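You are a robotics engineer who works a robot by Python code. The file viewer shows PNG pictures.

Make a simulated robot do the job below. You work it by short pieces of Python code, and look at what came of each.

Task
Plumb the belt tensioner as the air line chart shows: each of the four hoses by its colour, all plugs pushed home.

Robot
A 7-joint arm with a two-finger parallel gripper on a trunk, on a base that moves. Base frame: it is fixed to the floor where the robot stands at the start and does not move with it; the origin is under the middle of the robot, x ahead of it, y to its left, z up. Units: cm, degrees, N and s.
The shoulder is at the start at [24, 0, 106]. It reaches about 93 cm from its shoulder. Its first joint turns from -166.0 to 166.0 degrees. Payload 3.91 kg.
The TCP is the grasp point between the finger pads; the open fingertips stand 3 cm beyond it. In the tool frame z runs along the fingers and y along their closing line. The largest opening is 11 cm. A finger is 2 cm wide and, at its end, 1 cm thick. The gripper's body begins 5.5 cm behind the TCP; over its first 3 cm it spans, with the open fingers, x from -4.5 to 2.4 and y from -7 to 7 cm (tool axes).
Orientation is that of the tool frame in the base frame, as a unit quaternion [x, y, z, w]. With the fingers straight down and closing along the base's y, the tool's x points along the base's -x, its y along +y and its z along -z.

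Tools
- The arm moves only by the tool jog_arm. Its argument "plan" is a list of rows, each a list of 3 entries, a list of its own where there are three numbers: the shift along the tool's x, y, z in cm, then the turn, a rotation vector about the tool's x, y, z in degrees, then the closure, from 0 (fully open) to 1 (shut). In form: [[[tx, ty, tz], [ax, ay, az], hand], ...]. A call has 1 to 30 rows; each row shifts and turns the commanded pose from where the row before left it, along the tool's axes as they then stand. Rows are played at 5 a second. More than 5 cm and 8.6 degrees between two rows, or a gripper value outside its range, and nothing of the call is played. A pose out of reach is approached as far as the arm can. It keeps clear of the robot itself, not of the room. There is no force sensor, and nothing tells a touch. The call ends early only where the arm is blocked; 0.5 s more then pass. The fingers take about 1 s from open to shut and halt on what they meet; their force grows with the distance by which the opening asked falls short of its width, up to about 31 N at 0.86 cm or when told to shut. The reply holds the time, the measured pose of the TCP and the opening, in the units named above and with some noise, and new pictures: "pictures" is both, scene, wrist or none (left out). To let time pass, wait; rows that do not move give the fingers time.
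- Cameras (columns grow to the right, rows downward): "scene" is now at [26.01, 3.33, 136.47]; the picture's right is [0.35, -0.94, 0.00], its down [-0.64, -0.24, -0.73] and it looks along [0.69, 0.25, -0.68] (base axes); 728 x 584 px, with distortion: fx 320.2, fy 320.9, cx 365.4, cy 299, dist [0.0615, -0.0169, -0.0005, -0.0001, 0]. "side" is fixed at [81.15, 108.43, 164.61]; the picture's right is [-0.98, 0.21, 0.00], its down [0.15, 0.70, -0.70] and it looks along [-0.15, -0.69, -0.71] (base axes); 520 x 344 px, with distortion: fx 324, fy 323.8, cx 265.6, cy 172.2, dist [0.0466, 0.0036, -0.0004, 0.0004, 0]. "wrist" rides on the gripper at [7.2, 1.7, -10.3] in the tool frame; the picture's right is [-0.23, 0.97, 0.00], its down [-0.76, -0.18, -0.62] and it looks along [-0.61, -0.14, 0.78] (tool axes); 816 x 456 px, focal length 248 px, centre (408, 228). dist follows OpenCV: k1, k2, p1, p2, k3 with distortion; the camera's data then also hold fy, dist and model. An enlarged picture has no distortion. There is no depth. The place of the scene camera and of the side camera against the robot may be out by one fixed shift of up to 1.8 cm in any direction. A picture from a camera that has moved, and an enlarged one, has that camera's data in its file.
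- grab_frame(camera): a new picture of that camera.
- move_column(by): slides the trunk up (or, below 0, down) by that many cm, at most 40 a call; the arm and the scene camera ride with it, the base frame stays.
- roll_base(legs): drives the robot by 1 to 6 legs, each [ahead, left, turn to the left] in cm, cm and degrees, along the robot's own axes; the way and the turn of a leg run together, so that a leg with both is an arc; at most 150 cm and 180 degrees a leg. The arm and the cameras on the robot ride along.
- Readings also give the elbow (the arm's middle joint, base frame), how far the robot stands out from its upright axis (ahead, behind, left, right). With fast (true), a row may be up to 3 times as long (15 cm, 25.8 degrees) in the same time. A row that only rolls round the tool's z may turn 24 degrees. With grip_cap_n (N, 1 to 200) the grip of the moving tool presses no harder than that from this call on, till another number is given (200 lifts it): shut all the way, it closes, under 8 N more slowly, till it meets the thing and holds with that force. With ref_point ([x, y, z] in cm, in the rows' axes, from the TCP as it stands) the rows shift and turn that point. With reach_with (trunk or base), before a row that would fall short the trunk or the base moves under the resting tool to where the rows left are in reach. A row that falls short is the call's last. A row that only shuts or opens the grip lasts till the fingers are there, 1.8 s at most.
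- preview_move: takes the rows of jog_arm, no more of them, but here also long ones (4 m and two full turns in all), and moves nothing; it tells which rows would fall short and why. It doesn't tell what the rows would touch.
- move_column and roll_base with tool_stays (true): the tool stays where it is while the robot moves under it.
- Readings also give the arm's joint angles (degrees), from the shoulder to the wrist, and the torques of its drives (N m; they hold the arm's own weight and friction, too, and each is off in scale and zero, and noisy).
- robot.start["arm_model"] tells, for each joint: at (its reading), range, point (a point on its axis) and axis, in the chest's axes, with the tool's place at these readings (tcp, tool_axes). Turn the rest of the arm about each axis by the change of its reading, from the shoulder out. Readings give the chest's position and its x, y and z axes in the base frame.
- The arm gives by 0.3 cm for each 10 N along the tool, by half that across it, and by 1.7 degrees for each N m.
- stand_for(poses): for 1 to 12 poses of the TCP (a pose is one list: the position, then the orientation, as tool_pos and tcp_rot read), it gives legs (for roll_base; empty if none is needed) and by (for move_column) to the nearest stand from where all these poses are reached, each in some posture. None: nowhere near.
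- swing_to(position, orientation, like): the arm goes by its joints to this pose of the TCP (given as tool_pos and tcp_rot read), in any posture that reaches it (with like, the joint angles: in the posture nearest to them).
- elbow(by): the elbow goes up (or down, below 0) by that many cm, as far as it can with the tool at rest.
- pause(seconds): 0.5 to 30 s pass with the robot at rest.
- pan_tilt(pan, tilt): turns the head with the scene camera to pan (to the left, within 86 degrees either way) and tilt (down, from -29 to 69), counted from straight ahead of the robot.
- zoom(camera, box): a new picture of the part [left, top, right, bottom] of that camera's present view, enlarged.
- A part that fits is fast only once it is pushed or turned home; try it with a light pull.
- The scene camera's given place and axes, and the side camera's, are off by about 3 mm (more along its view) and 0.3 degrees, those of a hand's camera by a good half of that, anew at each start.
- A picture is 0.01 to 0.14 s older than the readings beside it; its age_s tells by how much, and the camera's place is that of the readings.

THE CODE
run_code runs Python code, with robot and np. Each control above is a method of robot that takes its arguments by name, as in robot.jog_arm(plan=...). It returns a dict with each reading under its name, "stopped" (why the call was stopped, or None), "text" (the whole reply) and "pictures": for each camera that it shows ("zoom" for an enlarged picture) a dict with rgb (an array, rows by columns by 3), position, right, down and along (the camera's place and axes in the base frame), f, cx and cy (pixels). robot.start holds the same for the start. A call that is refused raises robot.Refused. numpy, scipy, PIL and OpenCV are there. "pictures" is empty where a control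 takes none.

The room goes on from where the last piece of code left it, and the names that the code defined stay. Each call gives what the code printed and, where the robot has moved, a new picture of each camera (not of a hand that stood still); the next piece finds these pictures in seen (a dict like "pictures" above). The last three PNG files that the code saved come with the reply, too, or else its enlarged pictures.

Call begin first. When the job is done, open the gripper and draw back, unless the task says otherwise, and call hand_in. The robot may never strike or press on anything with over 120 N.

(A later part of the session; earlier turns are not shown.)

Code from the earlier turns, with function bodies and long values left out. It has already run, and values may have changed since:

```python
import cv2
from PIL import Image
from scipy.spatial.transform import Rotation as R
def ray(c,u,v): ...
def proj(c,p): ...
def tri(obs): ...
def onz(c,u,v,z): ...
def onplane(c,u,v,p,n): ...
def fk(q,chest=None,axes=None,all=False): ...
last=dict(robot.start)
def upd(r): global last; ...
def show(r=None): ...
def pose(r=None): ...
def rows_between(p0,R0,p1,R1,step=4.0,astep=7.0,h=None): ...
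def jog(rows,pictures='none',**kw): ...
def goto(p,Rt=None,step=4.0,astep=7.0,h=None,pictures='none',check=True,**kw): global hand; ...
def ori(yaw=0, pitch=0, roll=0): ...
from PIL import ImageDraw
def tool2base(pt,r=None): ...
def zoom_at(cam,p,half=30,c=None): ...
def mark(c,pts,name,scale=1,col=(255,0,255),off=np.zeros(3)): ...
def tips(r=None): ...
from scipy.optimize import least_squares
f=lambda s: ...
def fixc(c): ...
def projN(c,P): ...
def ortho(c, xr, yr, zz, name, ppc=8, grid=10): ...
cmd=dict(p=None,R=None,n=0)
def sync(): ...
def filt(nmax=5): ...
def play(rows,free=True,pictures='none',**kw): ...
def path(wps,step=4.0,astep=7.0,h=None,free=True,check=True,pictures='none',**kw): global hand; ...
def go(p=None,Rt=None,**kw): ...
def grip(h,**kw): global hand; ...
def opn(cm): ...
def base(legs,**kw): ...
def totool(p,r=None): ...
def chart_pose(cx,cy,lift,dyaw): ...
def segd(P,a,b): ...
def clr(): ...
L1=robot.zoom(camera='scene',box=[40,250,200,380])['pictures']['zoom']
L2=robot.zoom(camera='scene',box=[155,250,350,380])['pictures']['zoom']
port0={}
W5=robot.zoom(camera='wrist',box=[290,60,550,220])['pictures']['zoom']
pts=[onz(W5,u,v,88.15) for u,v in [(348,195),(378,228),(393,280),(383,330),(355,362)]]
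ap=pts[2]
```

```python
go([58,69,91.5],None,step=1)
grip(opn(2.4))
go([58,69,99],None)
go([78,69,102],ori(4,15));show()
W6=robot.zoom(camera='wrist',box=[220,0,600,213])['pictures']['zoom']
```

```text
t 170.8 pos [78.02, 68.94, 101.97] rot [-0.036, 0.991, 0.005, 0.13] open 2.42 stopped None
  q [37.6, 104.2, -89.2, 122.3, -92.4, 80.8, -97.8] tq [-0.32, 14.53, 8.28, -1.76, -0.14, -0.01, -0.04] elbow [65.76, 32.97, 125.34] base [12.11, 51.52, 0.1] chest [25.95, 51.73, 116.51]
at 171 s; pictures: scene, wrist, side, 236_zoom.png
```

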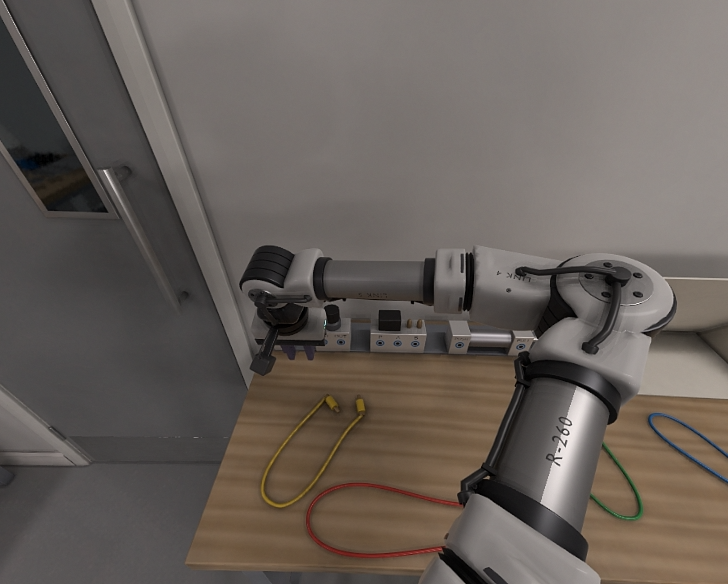

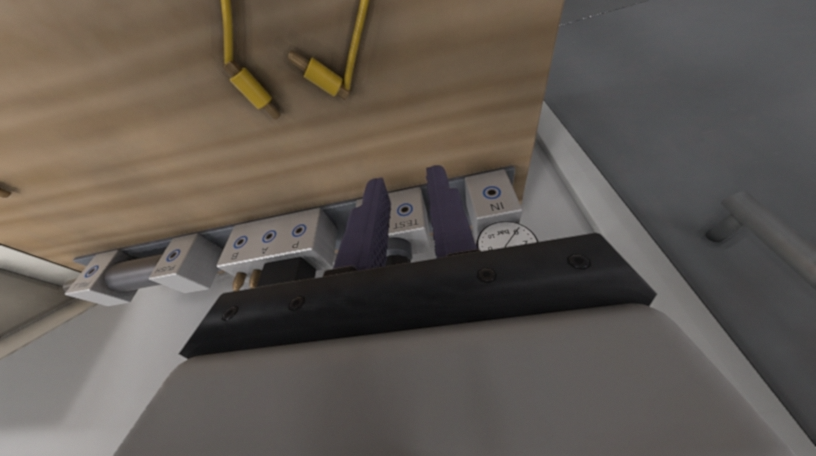

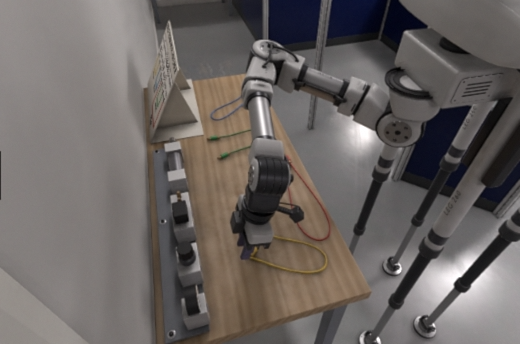

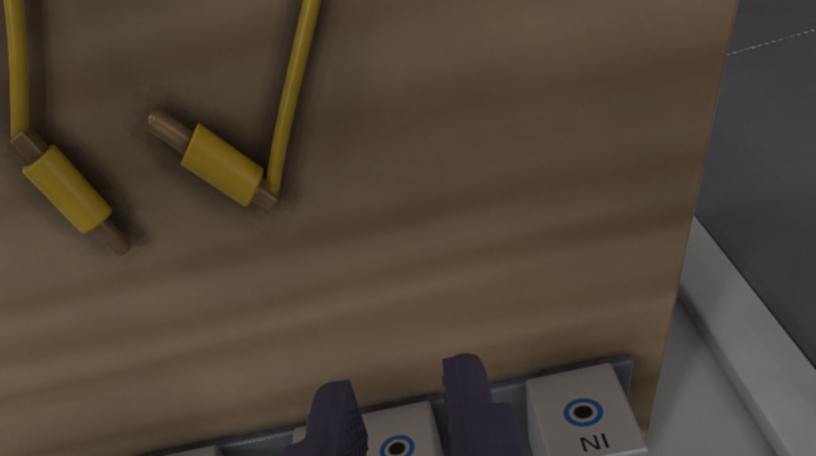

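```python
def find_ring(c,p,rad_cm=1.6):
    img=np.asarray(c['rgb']).astype(np.float32);H,W=img.shape[:2]
    u,v=proj(c,p);d=(np.array(p)-c['position'])@c['along'];rp=rad_cm*c['f']/d
    if d<=0 or not(rp*0.7<u<W-rp*0.7 and rp*0.7<v<H-rp*0.7): return None
    Rr,Gg,Bb=img[...,0],img[...,1],img[...,2]
    m=((Bb-Rr)>0.33*Bb)&((Gg-Rr)>0.12*Bb)&(Bb>50)
    yy,xx=np.mgrid[:H,:W];m&=((xx-u)**2+(yy-v)**2<(1.35*rp)**2)
    n,lab,st,cen=cv2.connectedComponentsWithStats(m.astype(np.uint8))
    if n<2: return None
    k=1+np.argmax(st[1:,4])
    cs,hier=cv2.findContours((lab==k).astype(np.uint8),cv2.RETR_CCOMP,cv2.CHAIN_APPROX_NONE)
    if len(cs)<2: return None
    cs=sorted(cs,key=lambda x:-len(x))[:2]
    if len(cs[1])<12: return None
    e0,e1=cv2.fitEllipse(cs[0]),cv2.fitEllipse(cs[1])
    if np.hypot(e0[0][0]-e1[0][0],e0[0][1]-e1[0][1])>0.08*max(e0[1]): return None
    return np.array(e1[0])*1.5-np.array(e0[0])*0.5,e0,e1
def zoom_w(p,rad_cm=3.0,c=None):
    c=c or robot.grab_frame(camera='wrist')['pictures']['wrist']
    u,v=proj(c,p);d=(np.array(p)-c['position'])@c['along']
    if d<=0 or not(10<u<806 and 10<v<446): return None
    return zoom_at('wrist',p,max(38,rad_cm*c['f']/d),c)
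views=[]
def survey(names=None):
    c=robot.grab_frame(camera='wrist')['pictures']['wrist'];obs={}
    for n,p in port0.items():
        if names and n not in names: continue
        if np.linalg.norm(p-c['position'])>32: continue
        u,v=proj(c,p)
        if v>300: continue
        zc=zoom_w(p,c=c)
        if zc is None: continue
        f=find_ring(zc,p)
        if f is None: continue
        obs[n]=((f[0][0]-zc['cx'])/zc['f'],(f[0][1]-zc['cy'])/zc['f'],max(f[1][1])/zc['f'],max(f[2][1])/zc['f'])
    views.append(dict(cam={k:v for k,v in c.items() if k!='rgb'},meas=pose(),cmd=(cmd['p'].copy(),cmd['R']),obs=obs,q=last['joint angles'],base=last['chest position']))
    print(np.round(cmd['p'],1),list(obs))
grip(0.0)
for p,o in [([80,73,101],(4,20)),([82,78,97],(-15,35)),([82,68,96],(25,30)),([82,62,103],(4,10)),([82,58,96],(-20,30)),([83,50,96],(20,35)),([83,50,103],(0,10))]:
    go(p,ori(*o),step=3);survey()
Image.fromarray(robot.grab_frame(camera='wrist')['pictures']['wrist']['rgb']).save('a.png')
```

```text
[ 80.  73. 101.] ['IN', 'TEST']
[82. 78. 97.] ['IN', 'TEST']
[82. 68. 96.] ['IN', 'TEST', 'P', 'A', 'B']
[ 82.  62. 103.] ['IN', 'TEST', 'OUT', 'P', 'B']
[82. 58. 96.] ['TEST', 'P', 'A', 'B']
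[83. 50. 96.] ['P', 'A', 'B', 'PUSH']
[ 83.  50. 103.] ['TEST', 'OUT', 'P', 'A', 'B']
at 182 s; pictures: scene, wrist, side, a.png
```

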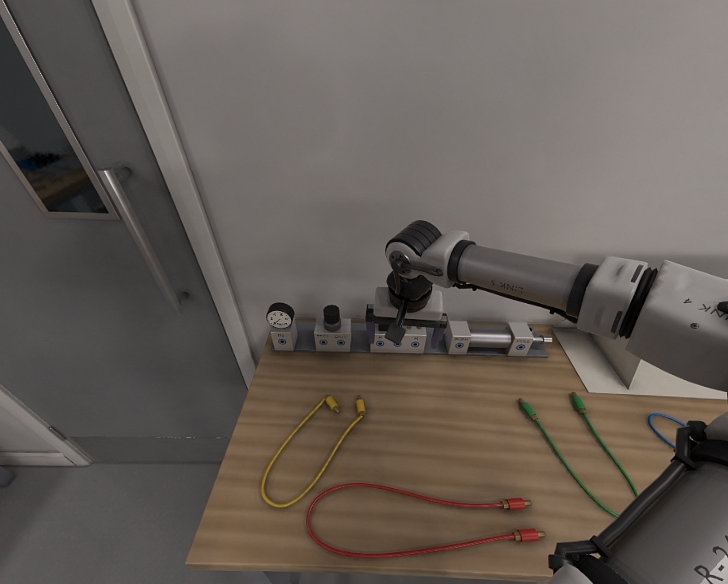

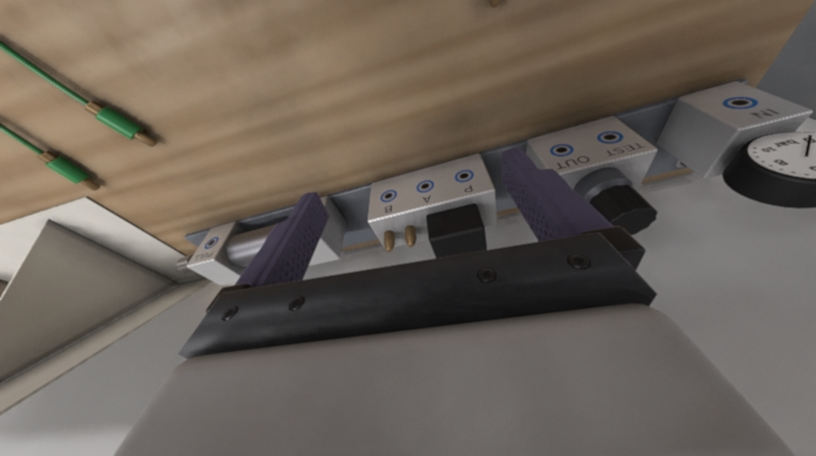

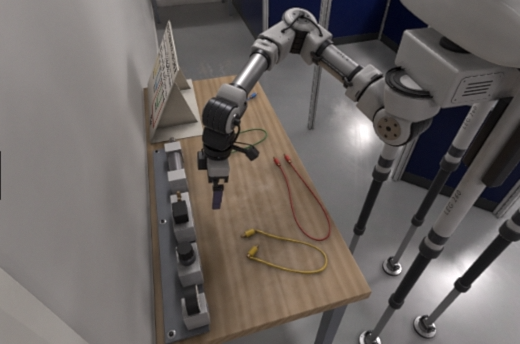

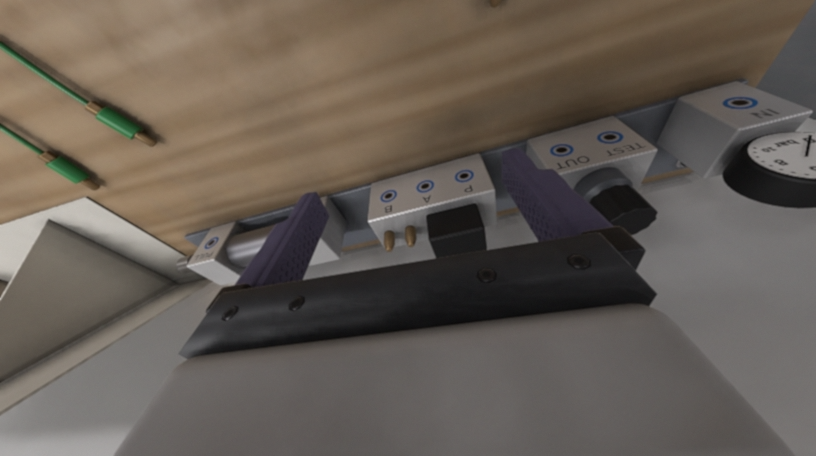

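```python
for p,o in [([84,40,97],(4,25)),([84,32,102],(4,12)),([85,29,96],(-10,32)),([83,40,96],(30,30)),([82,64,95],(4,25)),([80,72,94],(4,40))]:
    go(p,ori(*o),step=3);survey()
names=list(port0)
c0=views[0]['cam'];p0,R0=views[0]['meas']
Cm=np.mean([v['meas'][1].inv().apply(v['cam']['position']-v['meas'][0]) for v in views],0)
Rms=R.concatenate([v['meas'][1].inv()*R.from_matrix(np.array([v['cam']['right'],v['cam']['down'],v['cam']['along']]).T) for v in views])
Rm0=Rms.mean();print('mount',Cm,np.std([v['meas'][1].inv().apply(v['cam']['position']-v['meas'][0]) for v in views],0),np.degrees((Rms*Rm0.inv()).magnitude()))
def ba(which='meas',sp=0.07,sr=0.15,verbose=True):
    nv=len(views)
    def unpack(x):
        return x[:3],x[3:6],x[6:30].reshape(8,3),x[30:].reshape(nv,6)
    def res(x):
        dc,dr,Pp,E=unpack(x);out=[dc/0.2,dr/0.2]
        for v,e in zip(views,E):
            p,Rt=v[which];Rt=R.from_rotvec(np.radians(e[3:]))*Rt;p=p+e[:3]
            Rcam=Rt*Rm0*R.from_rotvec(np.radians(dr));pc=p+Rt.apply(Cm+dc)
            for n,o in v['obs'].items():
                q=Rcam.inv().apply(Pp[names.index(n)]-pc);out.append((q[:2]/q[2]-o[:2])/0.001)
            out+= [e[:3]/sp,e[3:]/sr]
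        out.append((Pp[:,2]-Pp[:,2].mean())/0.02)
        return np.concatenate(out)
    x0=np.r_[np.zeros(6),np.array([port0[n] for n in names]).ravel(),np.zeros(6*nv)]
    s=least_squares(res,x0);dc,dr,Pp,E=unpack(s.x)
    cov=np.linalg.inv(s.jac.T@s.jac);sd=np.sqrt(np.diag(cov))
    if verbose:
        print(which,'cost',s.cost,len(s.fun)-len(x0),'dc',dc,sd[:3],'dr',dr,sd[3:6],'E rms',E.std(0))
        for n,p,ss in zip(names,Pp,sd[6:30].reshape(8,3)): print(' ',n,p,ss)
    return dc,dr,Pp,E
A=ba('meas');B=ba('cmd')
print(np.array([np.r_[v['meas'][0]-v['cmd'][0],np.degrees((v['meas'][1]*v['cmd'][1].inv()).as_rotvec())] for v in views]))
print(A[3])
```

```text
[84. 40. 97.] ['OUT', 'P', 'B', 'PUSH', 'PULL']
[ 84.  32. 102.] ['A', 'B', 'PUSH', 'PULL']
[85. 29. 96.] ['B', 'PULL']
[83. 40. 96.] ['A', 'B', 'PULL']
[82. 64. 95.] ['TEST', 'OUT', 'B']
[80. 72. 94.] ['IN', 'TEST', 'P', 'A']
mount [  7.24   1.71 -10.36] [0.09 0.08 0.07] [0.14 0.1  0.14 0.04 0.14 0.09 0.1  0.12 0.11 0.1  0.07 0.2  0.18]
meas cost 8.138767616896365 80 dc [ 0.11 -0.02  0.02] [0.09 0.09 0.11] dr [-0.04 -0.01 -0.01] [0.14 0.09 0.07] E rms [0.03 0.04 0.04 0.04 0.03 0.04]
  IN [88.22 77.05 91.9 ] [0.09 0.09 0.12]
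  TEST [88.95 67.57 91.9 ] [0.08 0.09 0.12]
  OUT [89.25 63.58 91.9 ] [0.08 0.09 0.12]
  P [89.93 54.62 91.9 ] [0.07 0.09 0.12]
  A [90.23 50.63 91.9 ] [0.07 0.09 0.12]
  B [90.53 46.65 91.9 ] [0.07 0.09 0.12]
  PUSH [91.29 36.7  91.91] [0.09 0.09 0.12]
  PULL [92.33 23.24 91.9 ] [0.1  0.11 0.12]
cmd cost 6.776900444140956 80 dc [0.03 0.01 0.01] [0.09 0.09 0.11] dr [-0.06 -0.04  0.04] [0.14 0.09 0.07] E rms [0.02 0.04 0.02 0.08 0.01 0.06]
  IN [88.29 77.01 91.96] [0.09 0.09 0.12]
  TEST [89.   67.56 91.96] [0.08 0.09 0.12]
  OUT [89.3  63.57 91.97] [0.08 0.09 0.12]
  P [89.98 54.62 91.96] [0.07 0.09 0.12]
  A [90.27 50.64 91.97] [0.07 0.09 0.12]
  B [90.57 46.65 91.97] [0.07 0.09 0.12]
  PUSH [91.29 36.7  91.96] [0.09 0.09 0.12]
  PULL [92.29 23.28 91.96] [0.1  0.11 0.12]
[[ 0.05  0.04  0.03 -0.02  0.15  0.05]
 [-0.02  0.06  0.12 -0.04 -0.09 -0.16]
 [-0.06  0.   -0.01  0.18 -0.1   0.14]
 [ 0.04  0.03  0.06  0.16  0.11  0.22]
 [ 0.02 -0.   -0.02  0.27 -0.27 -0.14]
 [-0.02  0.02 -0.03 -0.08 -0.01  0.2 ]
 [ 0.02  0.05  0.01 -0.01  0.29  0.09]
 [-0.02  0.01 -0.02 -0.16  0.03  0.05]
 [ 0.08  0.16  0.06  0.02 -0.14  0.12]
 [ 0.09 -0.18 -0.02 -0.1   0.07  0.05]
 [ 0.06  0.08  0.03  0.06  0.02  0.11]
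 [ 0.03  0.02 -0.01  0.01  0.03 -0.29]
 [-0.13  0.07 -0.1   0.12 -0.02 -0.03]]
[[-0.01  0.02  0.02  0.02 -0.   -0.  ]
 [-0.02  0.03 -0.08  0.02  0.05  0.03]
 [-0.01  0.03  0.03  0.07 -0.01  0.03]
 [-0.    0.   -0.03  0.04  0.02 -0.04]
 [-0.03  0.03 -0.   -0.03  0.01  0.04]
 [ 0.02 -0.03  0.05  0.02 -0.03 -0.03]
 [ 0.02  0.    0.   -0.03 -0.02 -0.  ]
 [ 0.06  0.03  0.03 -0.02 -0.05  0.02]
 [-0.03 -0.08 -0.05 -0.08  0.05 -0.05]
 [-0.    0.06  0.01  0.02 -0.    0.08]
 [-0.04 -0.03 -0.02 -0.    0.03 -0.07]
 [-0.02 -0.   -0.03 -0.02  0.02  0.01]
 [ 0.07 -0.08  0.08 -0.04 -0.07 -0.01]]
at 190 s; pictures: scene, wrist, side, 341_zoom.png, 342_zoom.png, 343_zoom.png
```

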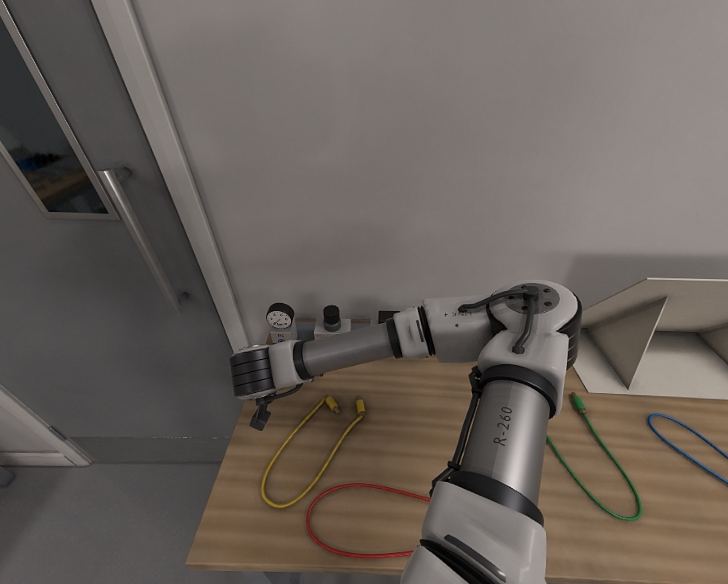

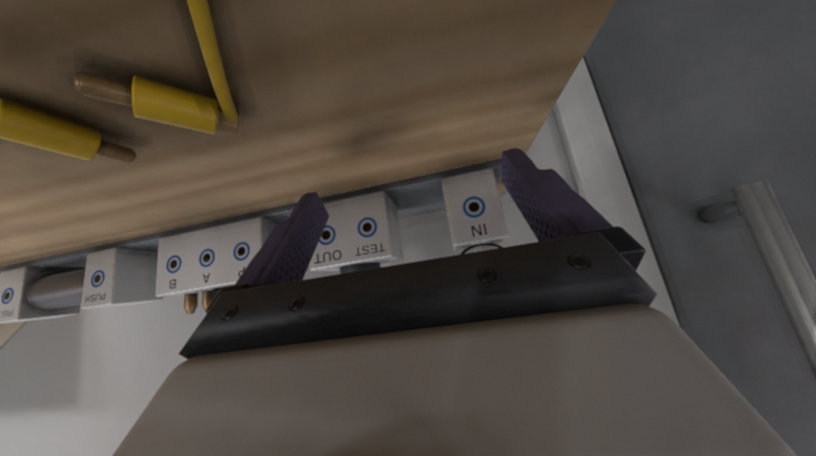

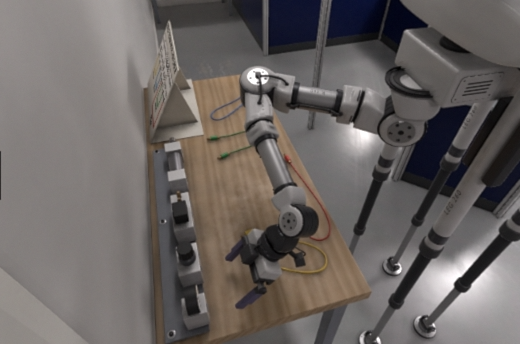

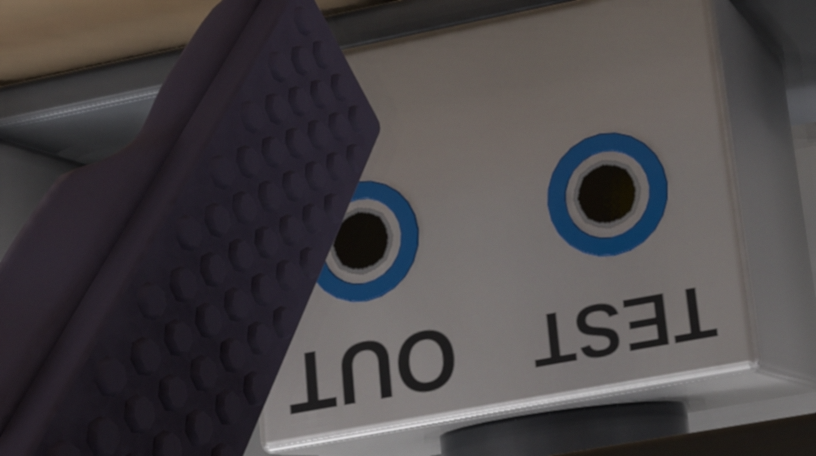

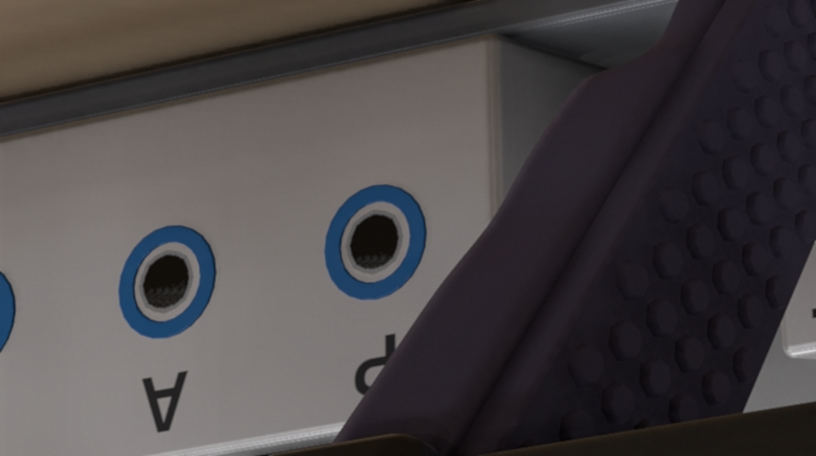

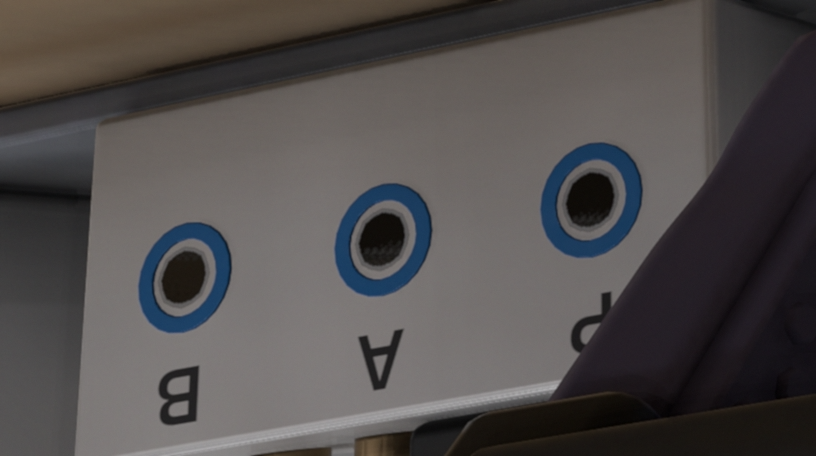

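```python
print('cam vs cmd',np.std([v['cmd'][1].inv().apply(v['cam']['position']-v['cmd'][0]) for v in views],0))
dc,dr,Pp,E=B
PORT={n:Pp[i].copy() for i,n in enumerate(names)}
k=np.polyfit(Pp[:,1],Pp[:,0],1);PYAW=np.degrees(np.arctan(-k[0]));print('yaw',PYAW,np.polyval(k,Pp[:,1])-Pp[:,0])
AX=np.array([np.cos(np.radians(PYAW)),np.sin(np.radians(PYAW)),0]);LAT=np.array([-AX[1],AX[0],0]);UP=np.array([0,0,1.])
CM=Cm+dc;RM=Rm0*R.from_rotvec(np.radians(dr))
def wc(c):
    c=dict(c);Rcam=(cmd['R']*RM).as_matrix();c['position']=cmd['p']+cmd['R'].apply(CM)
    c['right'],c['down'],c['along']=Rcam[:,0],Rcam[:,1],Rcam[:,2];return c
def wgrab(): return wc(robot.grab_frame(camera='wrist')['pictures']['wrist'])
def wzoom(p,rad=4.0): return wc(zoom_w(np.array(p,float),rad,c=wgrab()))
print('ring dia',[round(o[2]*np.linalg.norm(PORT[n]-v['cam']['position']),2) for v in views[:2] for n,o in v['obs'].items()])
def cmask(c,col):
    hsv=cv2.cvtColor(np.asarray(c['rgb']).astype(np.uint8),cv2.COLOR_RGB2HSV).astype(int);h,s,v=hsv[...,0],hsv[...,1],hsv[...,2]
    if col=='yellow': m=(h>=19)&(h<=32)&(s>165)&(v>40)
    if col=='green': m=(h>=50)&(h<=85)&(s>90)&(v>20)
    if col=='blue': m=(h>=95)&(h<=115)&(s>120)&(v>30)
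    if col=='red': m=((h<=5)|(h>=172))&(s>140)&(v>35)
    return m
def cyl(ctr,d,r,a,b,n=32):
    e1=np.cross(d,[0,0,1.]);e1/=np.linalg.norm(e1);e2=np.cross(e1,d);t=np.linspace(0,2*np.pi,n,endpoint=False)
    ring=r*(np.cos(t)[:,None]*e1+np.sin(t)[:,None]*e2)
    return np.vstack([ctr+d*a+ring,ctr+d*b+ring])
def hull(c,P):
    u,v=projN(c,P);return cv2.convexHull(np.stack([u,v],-1).astype(np.float32))[:,0]
def sil(c,P):
    m=np.zeros(c['rgb'].shape[:2],np.uint8);cv2.fillConvexPoly(m,np.round(hull(c,P)*16).astype(np.int32),255,cv2.LINE_AA,4);return m/255.
def dirv(yaw,pitch=0): 
    y,p=np.radians(yaw),np.radians(pitch);return np.array([np.cos(y)*np.cos(p),np.sin(y)*np.cos(p),np.sin(p)])
go([76,64,96],ori(4,10),step=3)
Y1=wzoom([77,66,88.8],5.5)
go([80,70,95],ori(-40,10),step=3)
Y2=wzoom([77,66,88.8],5.5)
for i,c in enumerate([Y1,Y2]):
    ortho(c,(71,83),(59,73),88.75,'o%d.png'%i,ppc=55,grid=1)
Image.fromarray((cmask(Y1,'yellow')*255).astype(np.uint8)).save('m.png')
```

```text
cam vs cmd [0.07 0.06 0.06]
yaw 4.258949634264002 [ 0.01  0.01 -0.   -0.01 -0.01 -0.01  0.01  0.01]
ring dia [np.float64(1.97), np.float64(1.91), np.float64(1.93), np.float64(1.94)]
at 194 s; pictures: scene, wrist, side, o0.png, o1.png, m.png
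```

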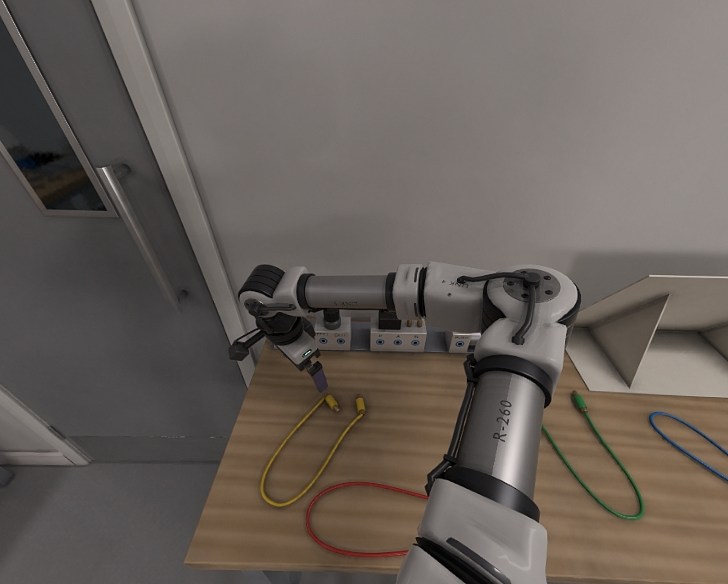

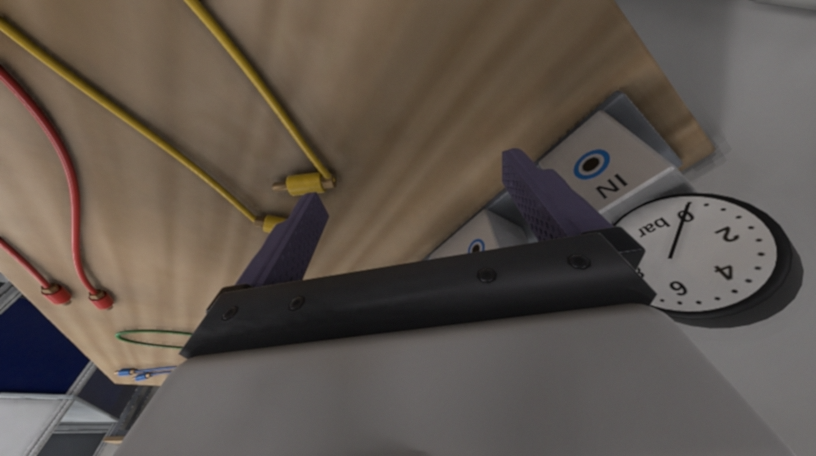

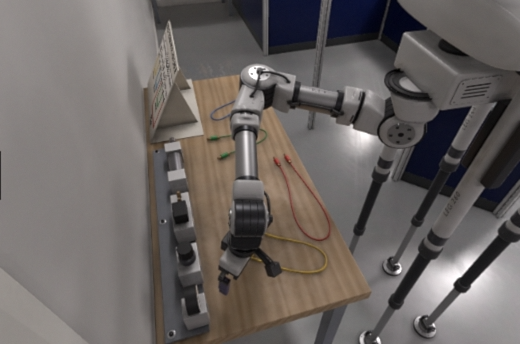

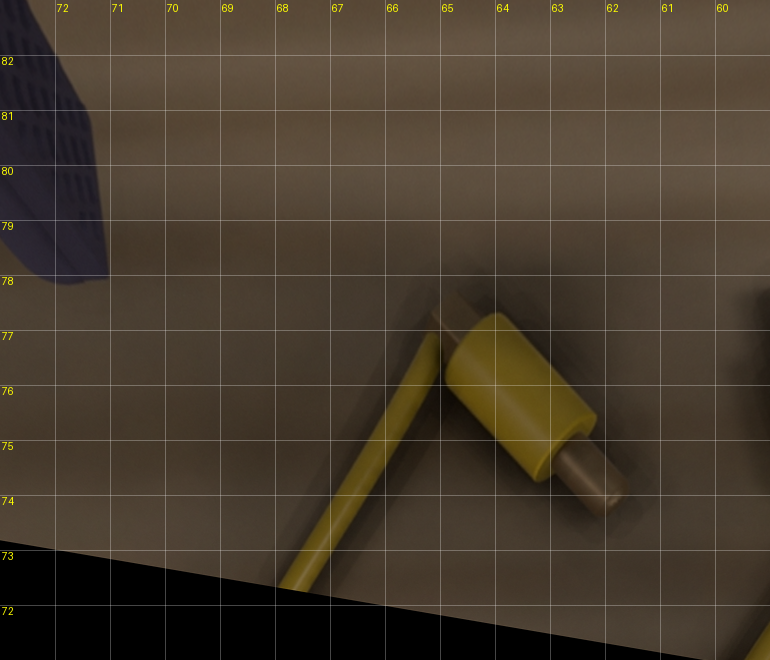

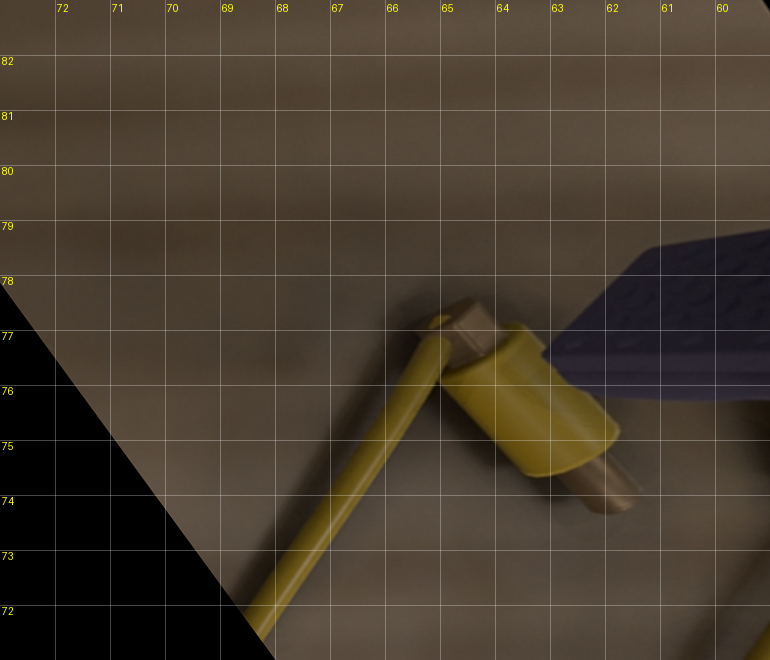

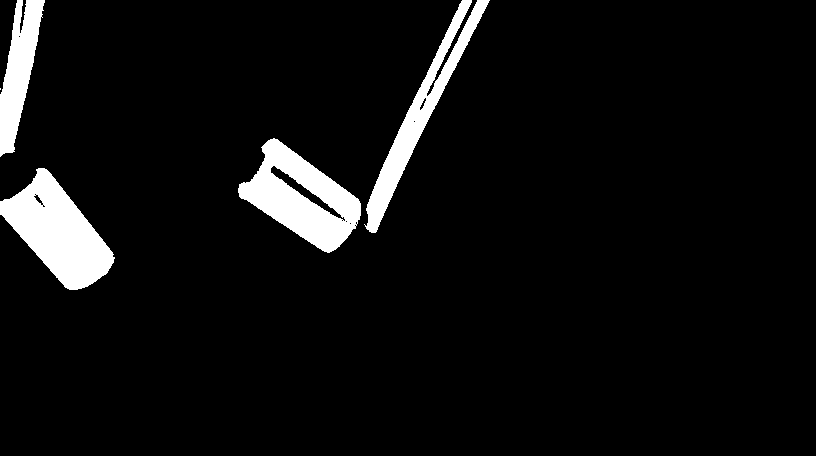

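```python
from scipy.optimize import minimize
from scipy import ndimage as ndi
RS,LS,RP,LP=0.75,2.6,0.41,1.5
ZT=87.97;ZA=ZT+RS
def draw_plug(c,ctr,d,name=None,im=None,extra=[]):
    im=im or Image.fromarray(np.asarray(c['rgb']).astype(np.uint8));dr_=ImageDraw.Draw(im)
    for P,col in [(cyl(ctr,d,RS,-LS/2,LS/2),(255,0,255)),(cyl(ctr,d,RP,LS/2,LS/2+LP),(0,255,255))]:
        h=hull(c,P);dr_.line([tuple(p) for p in np.vstack([h,h[:1]])],fill=col)
    for p in extra:
        u,v=proj(c,p);dr_.line([u-5,v,u+5,v],fill=(255,255,255));dr_.line([u,v-5,u,v+5],fill=(255,255,255))
    if name: im.save(name)
    return im
def sleeve_blob(c,col,guess):
    m=cmask(c,col);d=(np.array(guess)-c['position'])@c['along'];ppc=c['f']/d
    k=max(3,int(0.3*ppc)|1);m=cv2.morphologyEx(m.astype(np.uint8),cv2.MORPH_CLOSE,cv2.getStructuringElement(cv2.MORPH_ELLIPSE,(k,k)))
    k=max(3,int(0.85*ppc)|1);mo=cv2.morphologyEx(m,cv2.MORPH_OPEN,cv2.getStructuringElement(cv2.MORPH_ELLIPSE,(k,k)))
    n,lab,st,cen=cv2.connectedComponentsWithStats(mo);uv=proj(c,guess)
    j=1+np.argmin(np.linalg.norm(cen[1:]-uv,axis=1))
    k=max(3,int(0.55*ppc)|1);reg=cv2.dilate((lab==j).astype(np.uint8),cv2.getStructuringElement(cv2.MORPH_ELLIPSE,(k,k)))
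    mm=(m>0)&(reg>0);n2,lab2=cv2.connectedComponents(mm.astype(np.uint8));j2=np.bincount(lab2[lab==j]).argmax();mm=lab2==j2
    h=cv2.convexHull(cv2.findNonZero(mm.astype(np.uint8)));out=np.zeros(m.shape,np.uint8);cv2.fillConvexPoly(out,h,1)
    return out.astype(float),cen[j]
def fit_plug(cs,col,guess,yaw,z=None,dims=False):
    z=ZA if z is None else z;g=np.array([guess[0],guess[1],z])
    bl=[sleeve_blob(c,col,g) for c in cs];g=onz(cs[0],*bl[0][1],z)
    def cost(x):
        r,L=(x[3],x[4]) if dims else (RS,LS)
        P=cyl(np.array([x[0],x[1],z]),dirv(x[2]*40),r,-L/2,L/2)
        return sum(np.abs(sil(c,P)-b).sum()/b.sum() for c,(b,_) in zip(cs,bl))
    best=None
    for dy in(-25,0,25):
        x0=np.r_[g[:2],(yaw+dy)/40,[RS,LS] if dims else []]
        s=minimize(cost,x0,method='Nelder-Mead',options=dict(initial_simplex=np.vstack([x0,x0+0.15*np.eye(len(x0))]),xatol=2e-3,fatol=1e-4))
        if best is None or s.fun<best.fun: best=s
    x=best.x;print('fit',x[:2],'yaw %.1f'%(x[2]*40),x[3:],'cost %.3f'%best.fun)
    return np.array([x[0],x[1],z]),x[2]*40
def grip_pts(p,Rt,o):
    pts=[[x,s*y,zz] for s in(-1,1) for x in(-1,1) for y,zz in [(o/2,3),(o/2+1,3),(o/2+1.5,-1),(o/2+1.6,-5)]]
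    pts+=[[x,y,zz] for x,ys in [(-4.5,3.5),(-2.4,7),(2.4,7)] for y in(-ys,ys) for zz in(-5.5,-9,-12)]+[[-4.5,y,-5.5] for y in(-7,7)]
    pts+=[[x,y,zz] for x in(6,10) for y in(-0.5,4) for zz in(-9,-13)]
    return p+Rt.apply(np.array(pts,float))
def clear_t(p,Rt,o):
    P=grip_pts(np.array(p,float),Rt,o);a=(P-PORT['A'])@AX
    low=P[:,2]<102.5
    return round(float(-a[low].max()),2) if low.any() else 99, round(float(P[:,2].min()-ZT),2)
print(clear_t([80,70,95],ori(-40,10),11))
pl,yw=fit_plug([Y1],'yellow',[75.8,63.5],-140,dims=True)
draw_plug(Y1,pl,dirv(yw),'a.png')
go([76,58.5,95],ori(20,15),h=opn(6),step=3)
Y3=wzoom([76,58.3,88.8],3.5)
pl,yw=fit_plug([Y3],'yellow',[76,58.3],25,dims=True)
pl,yw=fit_plug([Y3],'yellow',[76,58.3],25)
draw_plug(Y3,pl,dirv(yw),'b.png')
```

```text
(1.43, 3.9)
fit [75.8 63.7] yaw -133.4 [0.78 2.67] cost 0.067
fit [75.65 57.61] yaw 15.5 [0.74 2.11] cost 0.033
fit [75.82 57.65] yaw 15.5 [] cost 0.163
at 196 s; pictures: scene, wrist, side, a.png, b.png
```

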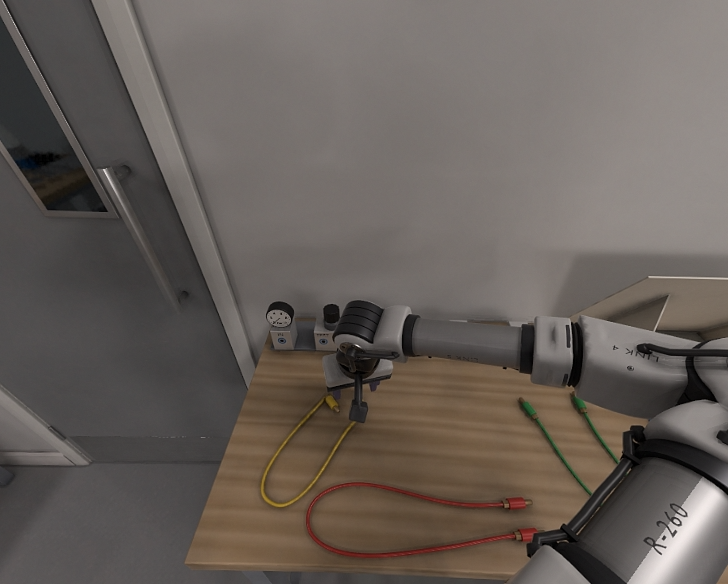

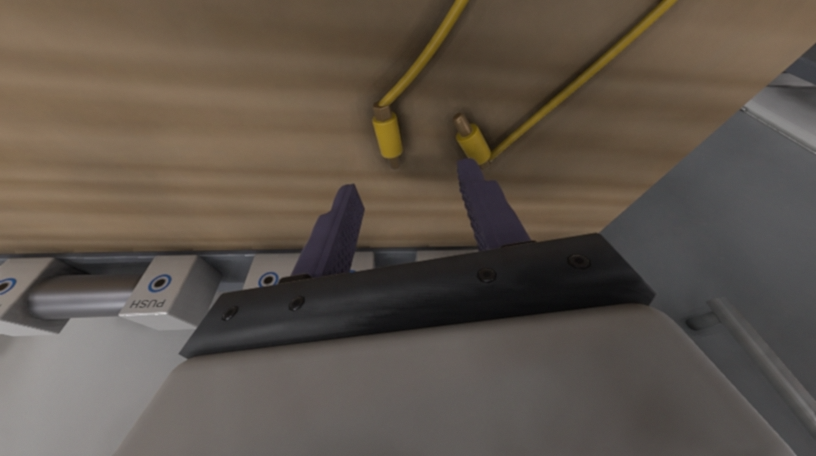

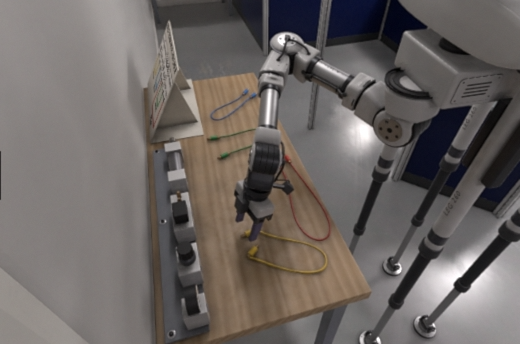

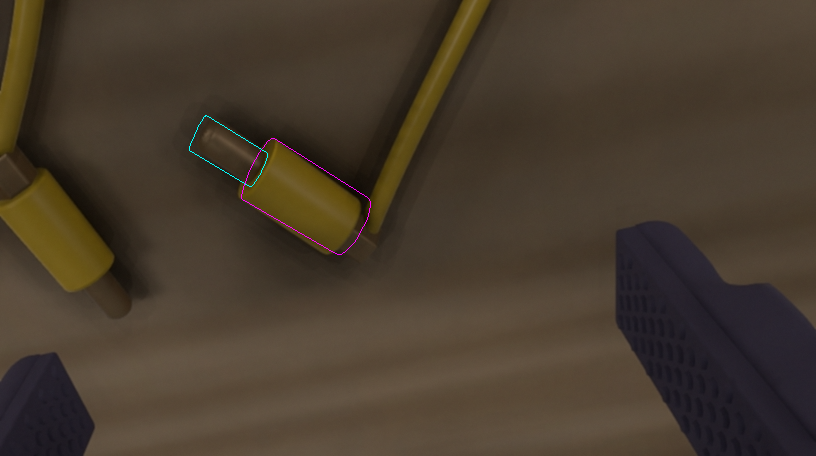

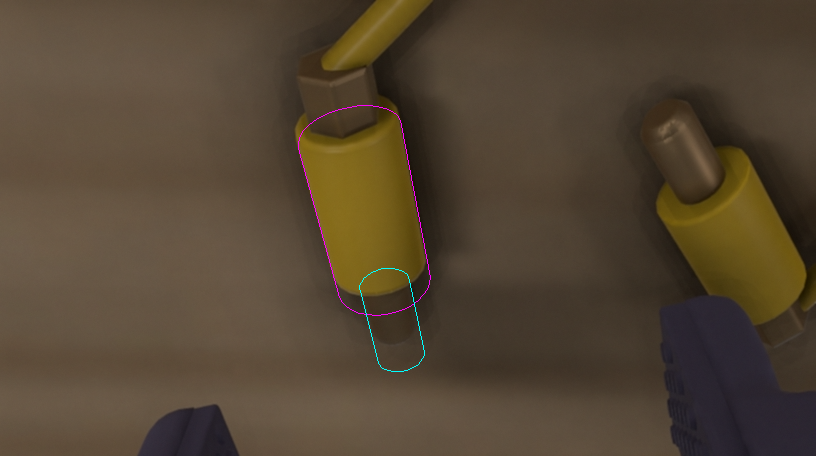

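```python
RN,LN=0.54,0.8
def sleeve_blob(c,col,guess):
    m=cmask(c,col).astype(np.uint8);d=(np.array(guess)-c['position'])@c['along'];ppc=c['f']/d
    el=lambda k:cv2.getStructuringElement(cv2.MORPH_ELLIPSE,(max(3,int(k*ppc)|1),)*2)
    m=cv2.morphologyEx(m,cv2.MORPH_CLOSE,el(0.17));m=ndi.binary_fill_holes(m).astype(np.uint8) if False else m
    mo=cv2.morphologyEx(cv2.morphologyEx(m,cv2.MORPH_CLOSE,el(0.3)),cv2.MORPH_OPEN,el(0.85))
    n,lab,st,cen=cv2.connectedComponentsWithStats(mo);uv=proj(c,guess)
    j=1+np.argmin(np.linalg.norm(cen[1:]-uv,axis=1))
    reg=cv2.dilate((lab==j).astype(np.uint8),el(0.7))
    core=cv2.erode((lab==j).astype(np.uint8),el(0.2))
    return (((m>0)&(reg>0))|(core>0)).astype(float),cen[j]
def render(c,ctr,d,r=None,L=None):
    r=r or RS;L=L or LS
    m=sil(c,cyl(ctr,d,r,-L/2,L/2));a=(c['position']-ctr)@d
    if a<-L/2: m=m*(1-sil(c,cyl(ctr,d,RN,-L/2-LN,-L/2)))
    if a>L/2: m=m*(1-sil(c,cyl(ctr,d,RP,L/2,L/2+LP)))
    return m
def nm(cost,x0,s=0.15):
    x0=np.array(x0,float)
    r=minimize(cost,x0,method='Nelder-Mead',options=dict(initial_simplex=np.vstack([x0,x0+s*np.eye(len(x0))]),xatol=2e-3,fatol=1e-4))
    return minimize(cost,r.x,method='Nelder-Mead',options=dict(initial_simplex=np.vstack([r.x,r.x+0.05*np.eye(len(x0))]),xatol=2e-3,fatol=1e-4))
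def fit_plug(cs,col,guess,yaw,z=None,dims=False):
    z=ZA if z is None else z;g=np.array([guess[0],guess[1],z])
    bl=[sleeve_blob(c,col,g) for c in cs];g=onz(cs[0],*bl[0][1],z)
    def cost(x):
        r,L,zz=(x[3],x[4],x[5]) if dims else (RS,LS,z)
        return sum(np.abs(render(c,np.array([x[0],x[1],zz]),dirv(x[2]*40),r,L)-b).sum()/b.sum() for c,(b,_) in zip(cs,bl))
    best=min((nm(cost,np.r_[g[:2],(yaw+dy)/40,[RS,LS,z] if dims else []]) for dy in((0,) if dims else (-20,20))),key=lambda s:s.fun)
    x=best.x;print('fit',x[:2],'yaw %.1f'%(x[2]*40),x[3:],'cost %.3f'%best.fun)
    return np.array([x[0],x[1],z]),x[2]*40
fit_plug([Y1,wc(W6) if False else Y2],'yellow',[75.8,63.5],-138,dims=True)
fit_plug([Y3,Y1],'yellow',[75.6,57.6],15,dims=True)
fit_plug([Y3],'yellow',[75.6,57.6],15,dims=True)
LS=2.4
pl,yw=fit_plug([Y3],'yellow',[76,58.3],25)
im=draw_plug(Y3,pl,dirv(yw))
pl2,yw2=fit_plug([Y1],'yellow',[75.8,63.5],-138)
draw_plug(Y3,pl2,dirv(yw2),'b.png',im)
im=draw_plug(Y1,pl,dirv(yw));draw_plug(Y1,pl2,dirv(yw2),'a.png',im)
```

```text
fit [75.74 63.55] yaw -136.8 [ 0.71  2.51 88.7 ] cost 0.175
fit [75.63 57.57] yaw 15.7 [ 0.73  2.56 88.48] cost 0.073
fit [75.4  57.55] yaw 15.5 [ 0.73  2.48 88.82] cost 0.041
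fit [75.49 57.56] yaw 15.5 [] cost 0.073
fit [75.74 63.55] yaw -136.9 [] cost 0.109
at 196 s; pictures: b.png, a.png
```

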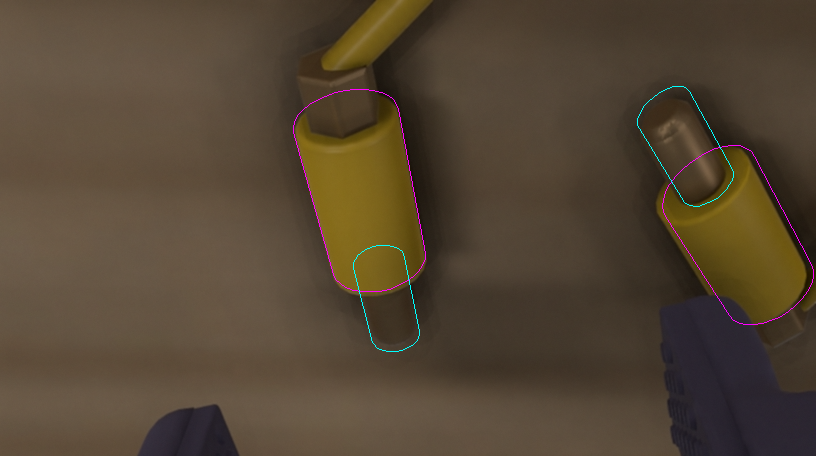

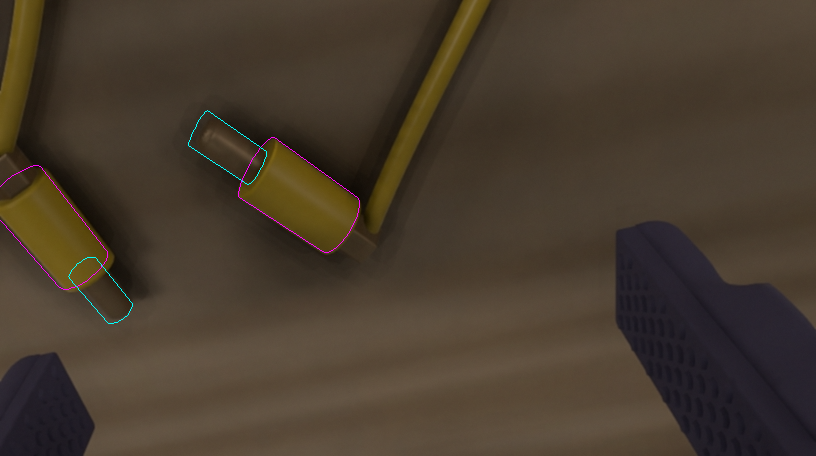

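```python
RS,LS,RP,LP=0.73,2.5,0.40,1.4;ZA=88.72
PITCH=20;BACK=0.25
def grasp_pose(pl,yw,pitch=PITCH,back=BACK,margin=0.08):
    Rt=ori(yw,pitch);zt=88.0+3*np.cos(np.radians(pitch))+np.sin(np.radians(pitch))+margin
    g=pl-dirv(yw)*back;tz=(zt-ZA)/np.cos(np.radians(pitch))
    return g-Rt.apply([0,0,tz]),Rt
held={}
def grasp(pl,yw,o=3.2,pitch=PITCH,back=BACK):
    p,Rt=grasp_pose(pl,yw,pitch,back)
    go(p+[0,0,2.8],Rt,h=opn(o),step=3)
    go(p,Rt,step=0.8);show()
    grip(1.0,grip_cap_n=10);grip(1.0,grip_cap_n=200);show()
    held['c']=cmd['R'].inv().apply(pl-cmd['p']);held['c'][1]=0;held['d']=cmd['R'].inv().apply(dirv(yw))
    print(held)
def hw():
    return cmd['p']+cmd['R'].apply(held['c']),cmd['R'].apply(held['d'])
pl,yw=fit_plug([Y3],'yellow',[76,58.3],15)
grasp(pl,yw)
go(cmd['p']+[0,0,3.3],None,step=1.5);show()
c,d=hw();H1=wzoom(c+d*1.0,2.5);draw_plug(H1,c,d,'a.png')
b=zoom_at('side',c,29);draw_plug(fixc(b),c,d,'b.png')
```

```text
fit [75.47 57.56] yaw 15.5 [] cost 0.042
t 198.2 pos [74.44, 57.23, 91.25] rot [-0.131, 0.976, 0.024, 0.174] open 3.23 stopped None
  q [60.8, 97.0, -104.2, 138.0, -115.3, 66.7, -111.6] tq [0.04, 12.53, 7.1, 0.69, -0.38, -0.25, 0.02] elbow [56.49, 22.14, 120.0] base [12.11, 51.52, 0.1] chest [25.94, 51.64, 116.51]
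t 200.7 pos [74.43, 57.23, 91.24] rot [-0.131, 0.976, 0.024, 0.174] open 1.31 stopped None
  q [60.8, 97.0, -104.2, 138.0, -115.3, 66.7, -111.6] tq [-0.34, 12.93, 7.27, 0.47, -0.29, -0.16, -0.02] elbow [56.49, 22.14, 120.0] base [12.11, 51.52, 0.1] chest [25.94, 51.64, 116.51]
{'c': array([-0.22,  0.  ,  2.76]), 'd': array([-0.94,  0.  ,  0.34])}
t 201.8 pos [74.37, 57.33, 94.63] rot [-0.13, 0.976, 0.024, 0.173] open 1.31 stopped None
  q [61.7, 100.0, -98.9, 138.8, -109.1, 67.6, -112.8] tq [0.31, 12.82, 7.16, -0.11, -0.35, -0.26, -0.06] elbow [55.77, 22.28, 121.98] base [12.11, 51.52, 0.1] chest [25.94, 51.64, 116.51]
at 202 s; pictures: scene, wrist, side, a.png, b.png
```

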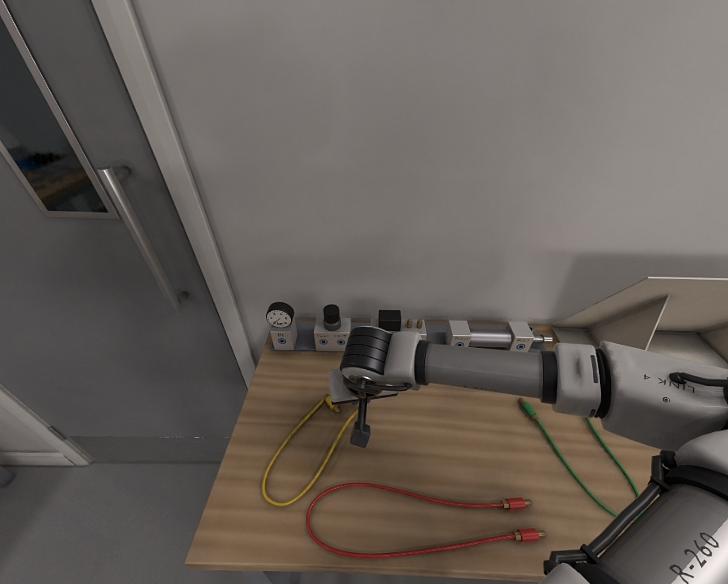

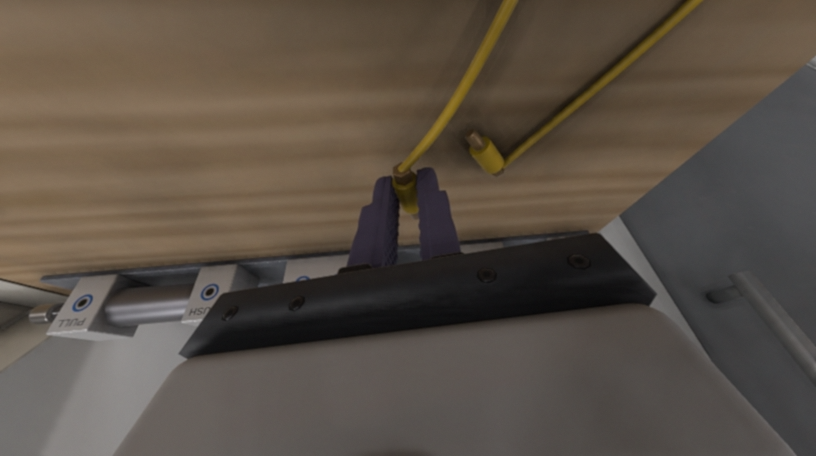

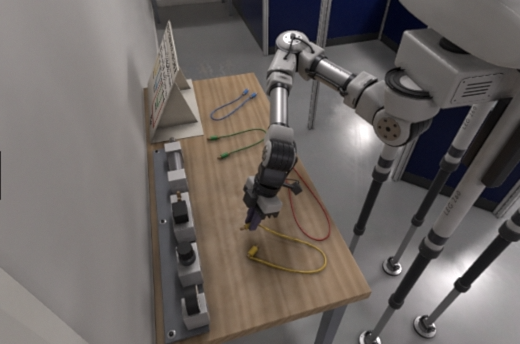

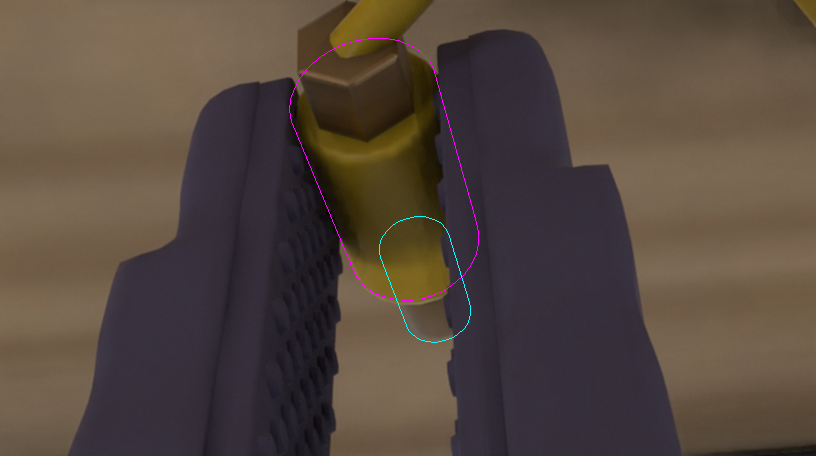

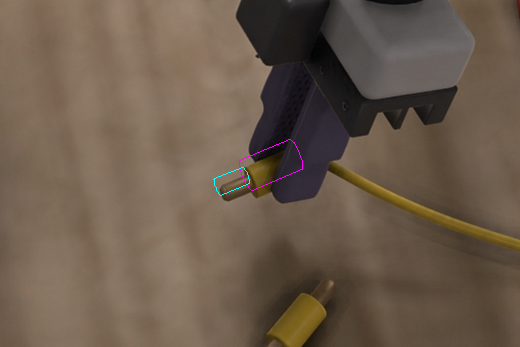

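```python
def ins_pose(n,gap,lat=0,up=0,pitch=None):
    # pose of the tool at which the pin's tip is gap cm before the face
    d=held['d'];pit=np.degrees(np.arctan2(d[2],-d[0]));Rt=ori(PYAW,pit)
    c=PORT[n]-AX*(gap+LP+LS/2)+LAT*lat+UP*up
    return c-Rt.apply(held['c']),Rt
def locate(apply=True,rmax=30):
    c=wgrab();obs={}
    for n,p in PORT.items():
        if np.linalg.norm(p-c['position'])>rmax: continue
        u,v=proj(c,p)
        if v>300: continue
        zc=zoom_w(p,c=c)
        if zc is None: continue
        zc=wc(zc);f=find_ring(zc,p)
        if f is None: continue
        obs[n]=np.array([(f[0][0]-zc['cx'])/zc['f'],(f[0][1]-zc['cy'])/zc['f']])
    if len(obs)<2: print('few rings',list(obs));return
    def res(e):
        Rt=R.from_rotvec(np.radians(e[3:]))*cmd['R'];pc=cmd['p']+e[:3]+Rt.apply(CM);Rcam=Rt*RM;out=[e[:3]/0.15,e[3:]/0.15]
        for n,o in obs.items():
            q=Rcam.inv().apply(PORT[n]-pc);out.append((q[:2]/q[2]-o)/0.001)
        return np.concatenate(out)
    s=least_squares(res,np.zeros(6));e=s.x
    print('locate',list(obs),'err',e,'cost %.1f'%s.cost)
    if apply: cmd['p']=cmd['p']+e[:3];cmd['R']=R.from_rotvec(np.radians(e[3:]))*cmd['R']
    return e
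def look(n,side=True,tag=''):
    c,d=hw();H=wzoom(c+d*1.5,2.4);im=draw_plug(H,c,d,extra=[PORT[n]]);im.save('a%s.png'%tag)
    if side:
        b=zoom_at('side',PORT[n]-AX*2,29);Image.fromarray(b['rgb']).resize((1040,694),Image.BICUBIC).save('b%s.png'%tag)
    return H
p,Rt=ins_pose('TEST',3.0);print(clear_t(*ins_pose('TEST',-1.4),1.4))
go(p+[0,0,0.0],Rt,step=2);locate()
go(*ins_pose('TEST',0.8),step=1,free=False);locate();show()
H=look('TEST')
```

```text
(0.07, 3.35)
locate ['IN', 'P', 'A'] err [ 0.   -0.12 -0.04 -0.05  0.   -0.01] cost 0.5
locate ['IN', 'P', 'A', 'B'] err [-0.01  0.05  0.01 -0.04 -0.    0.  ] cost 0.2
t 204.8 pos [84.41, 67.23, 94.39] rot [-0.036, 0.984, 0.006, 0.176] open 1.3 stopped None
  q [37.2, 97.5, -98.8, 115.9, -107.2, 73.9, -101.5] tq [-0.54, 16.05, 8.94, -0.6, -0.42, 0.01, 0.01] elbow [66.77, 32.87, 120.44] base [12.11, 51.52, 0.1] chest [25.9, 51.6, 116.29]
at 205 s; pictures: scene, wrist, side, a.png, b.png
```

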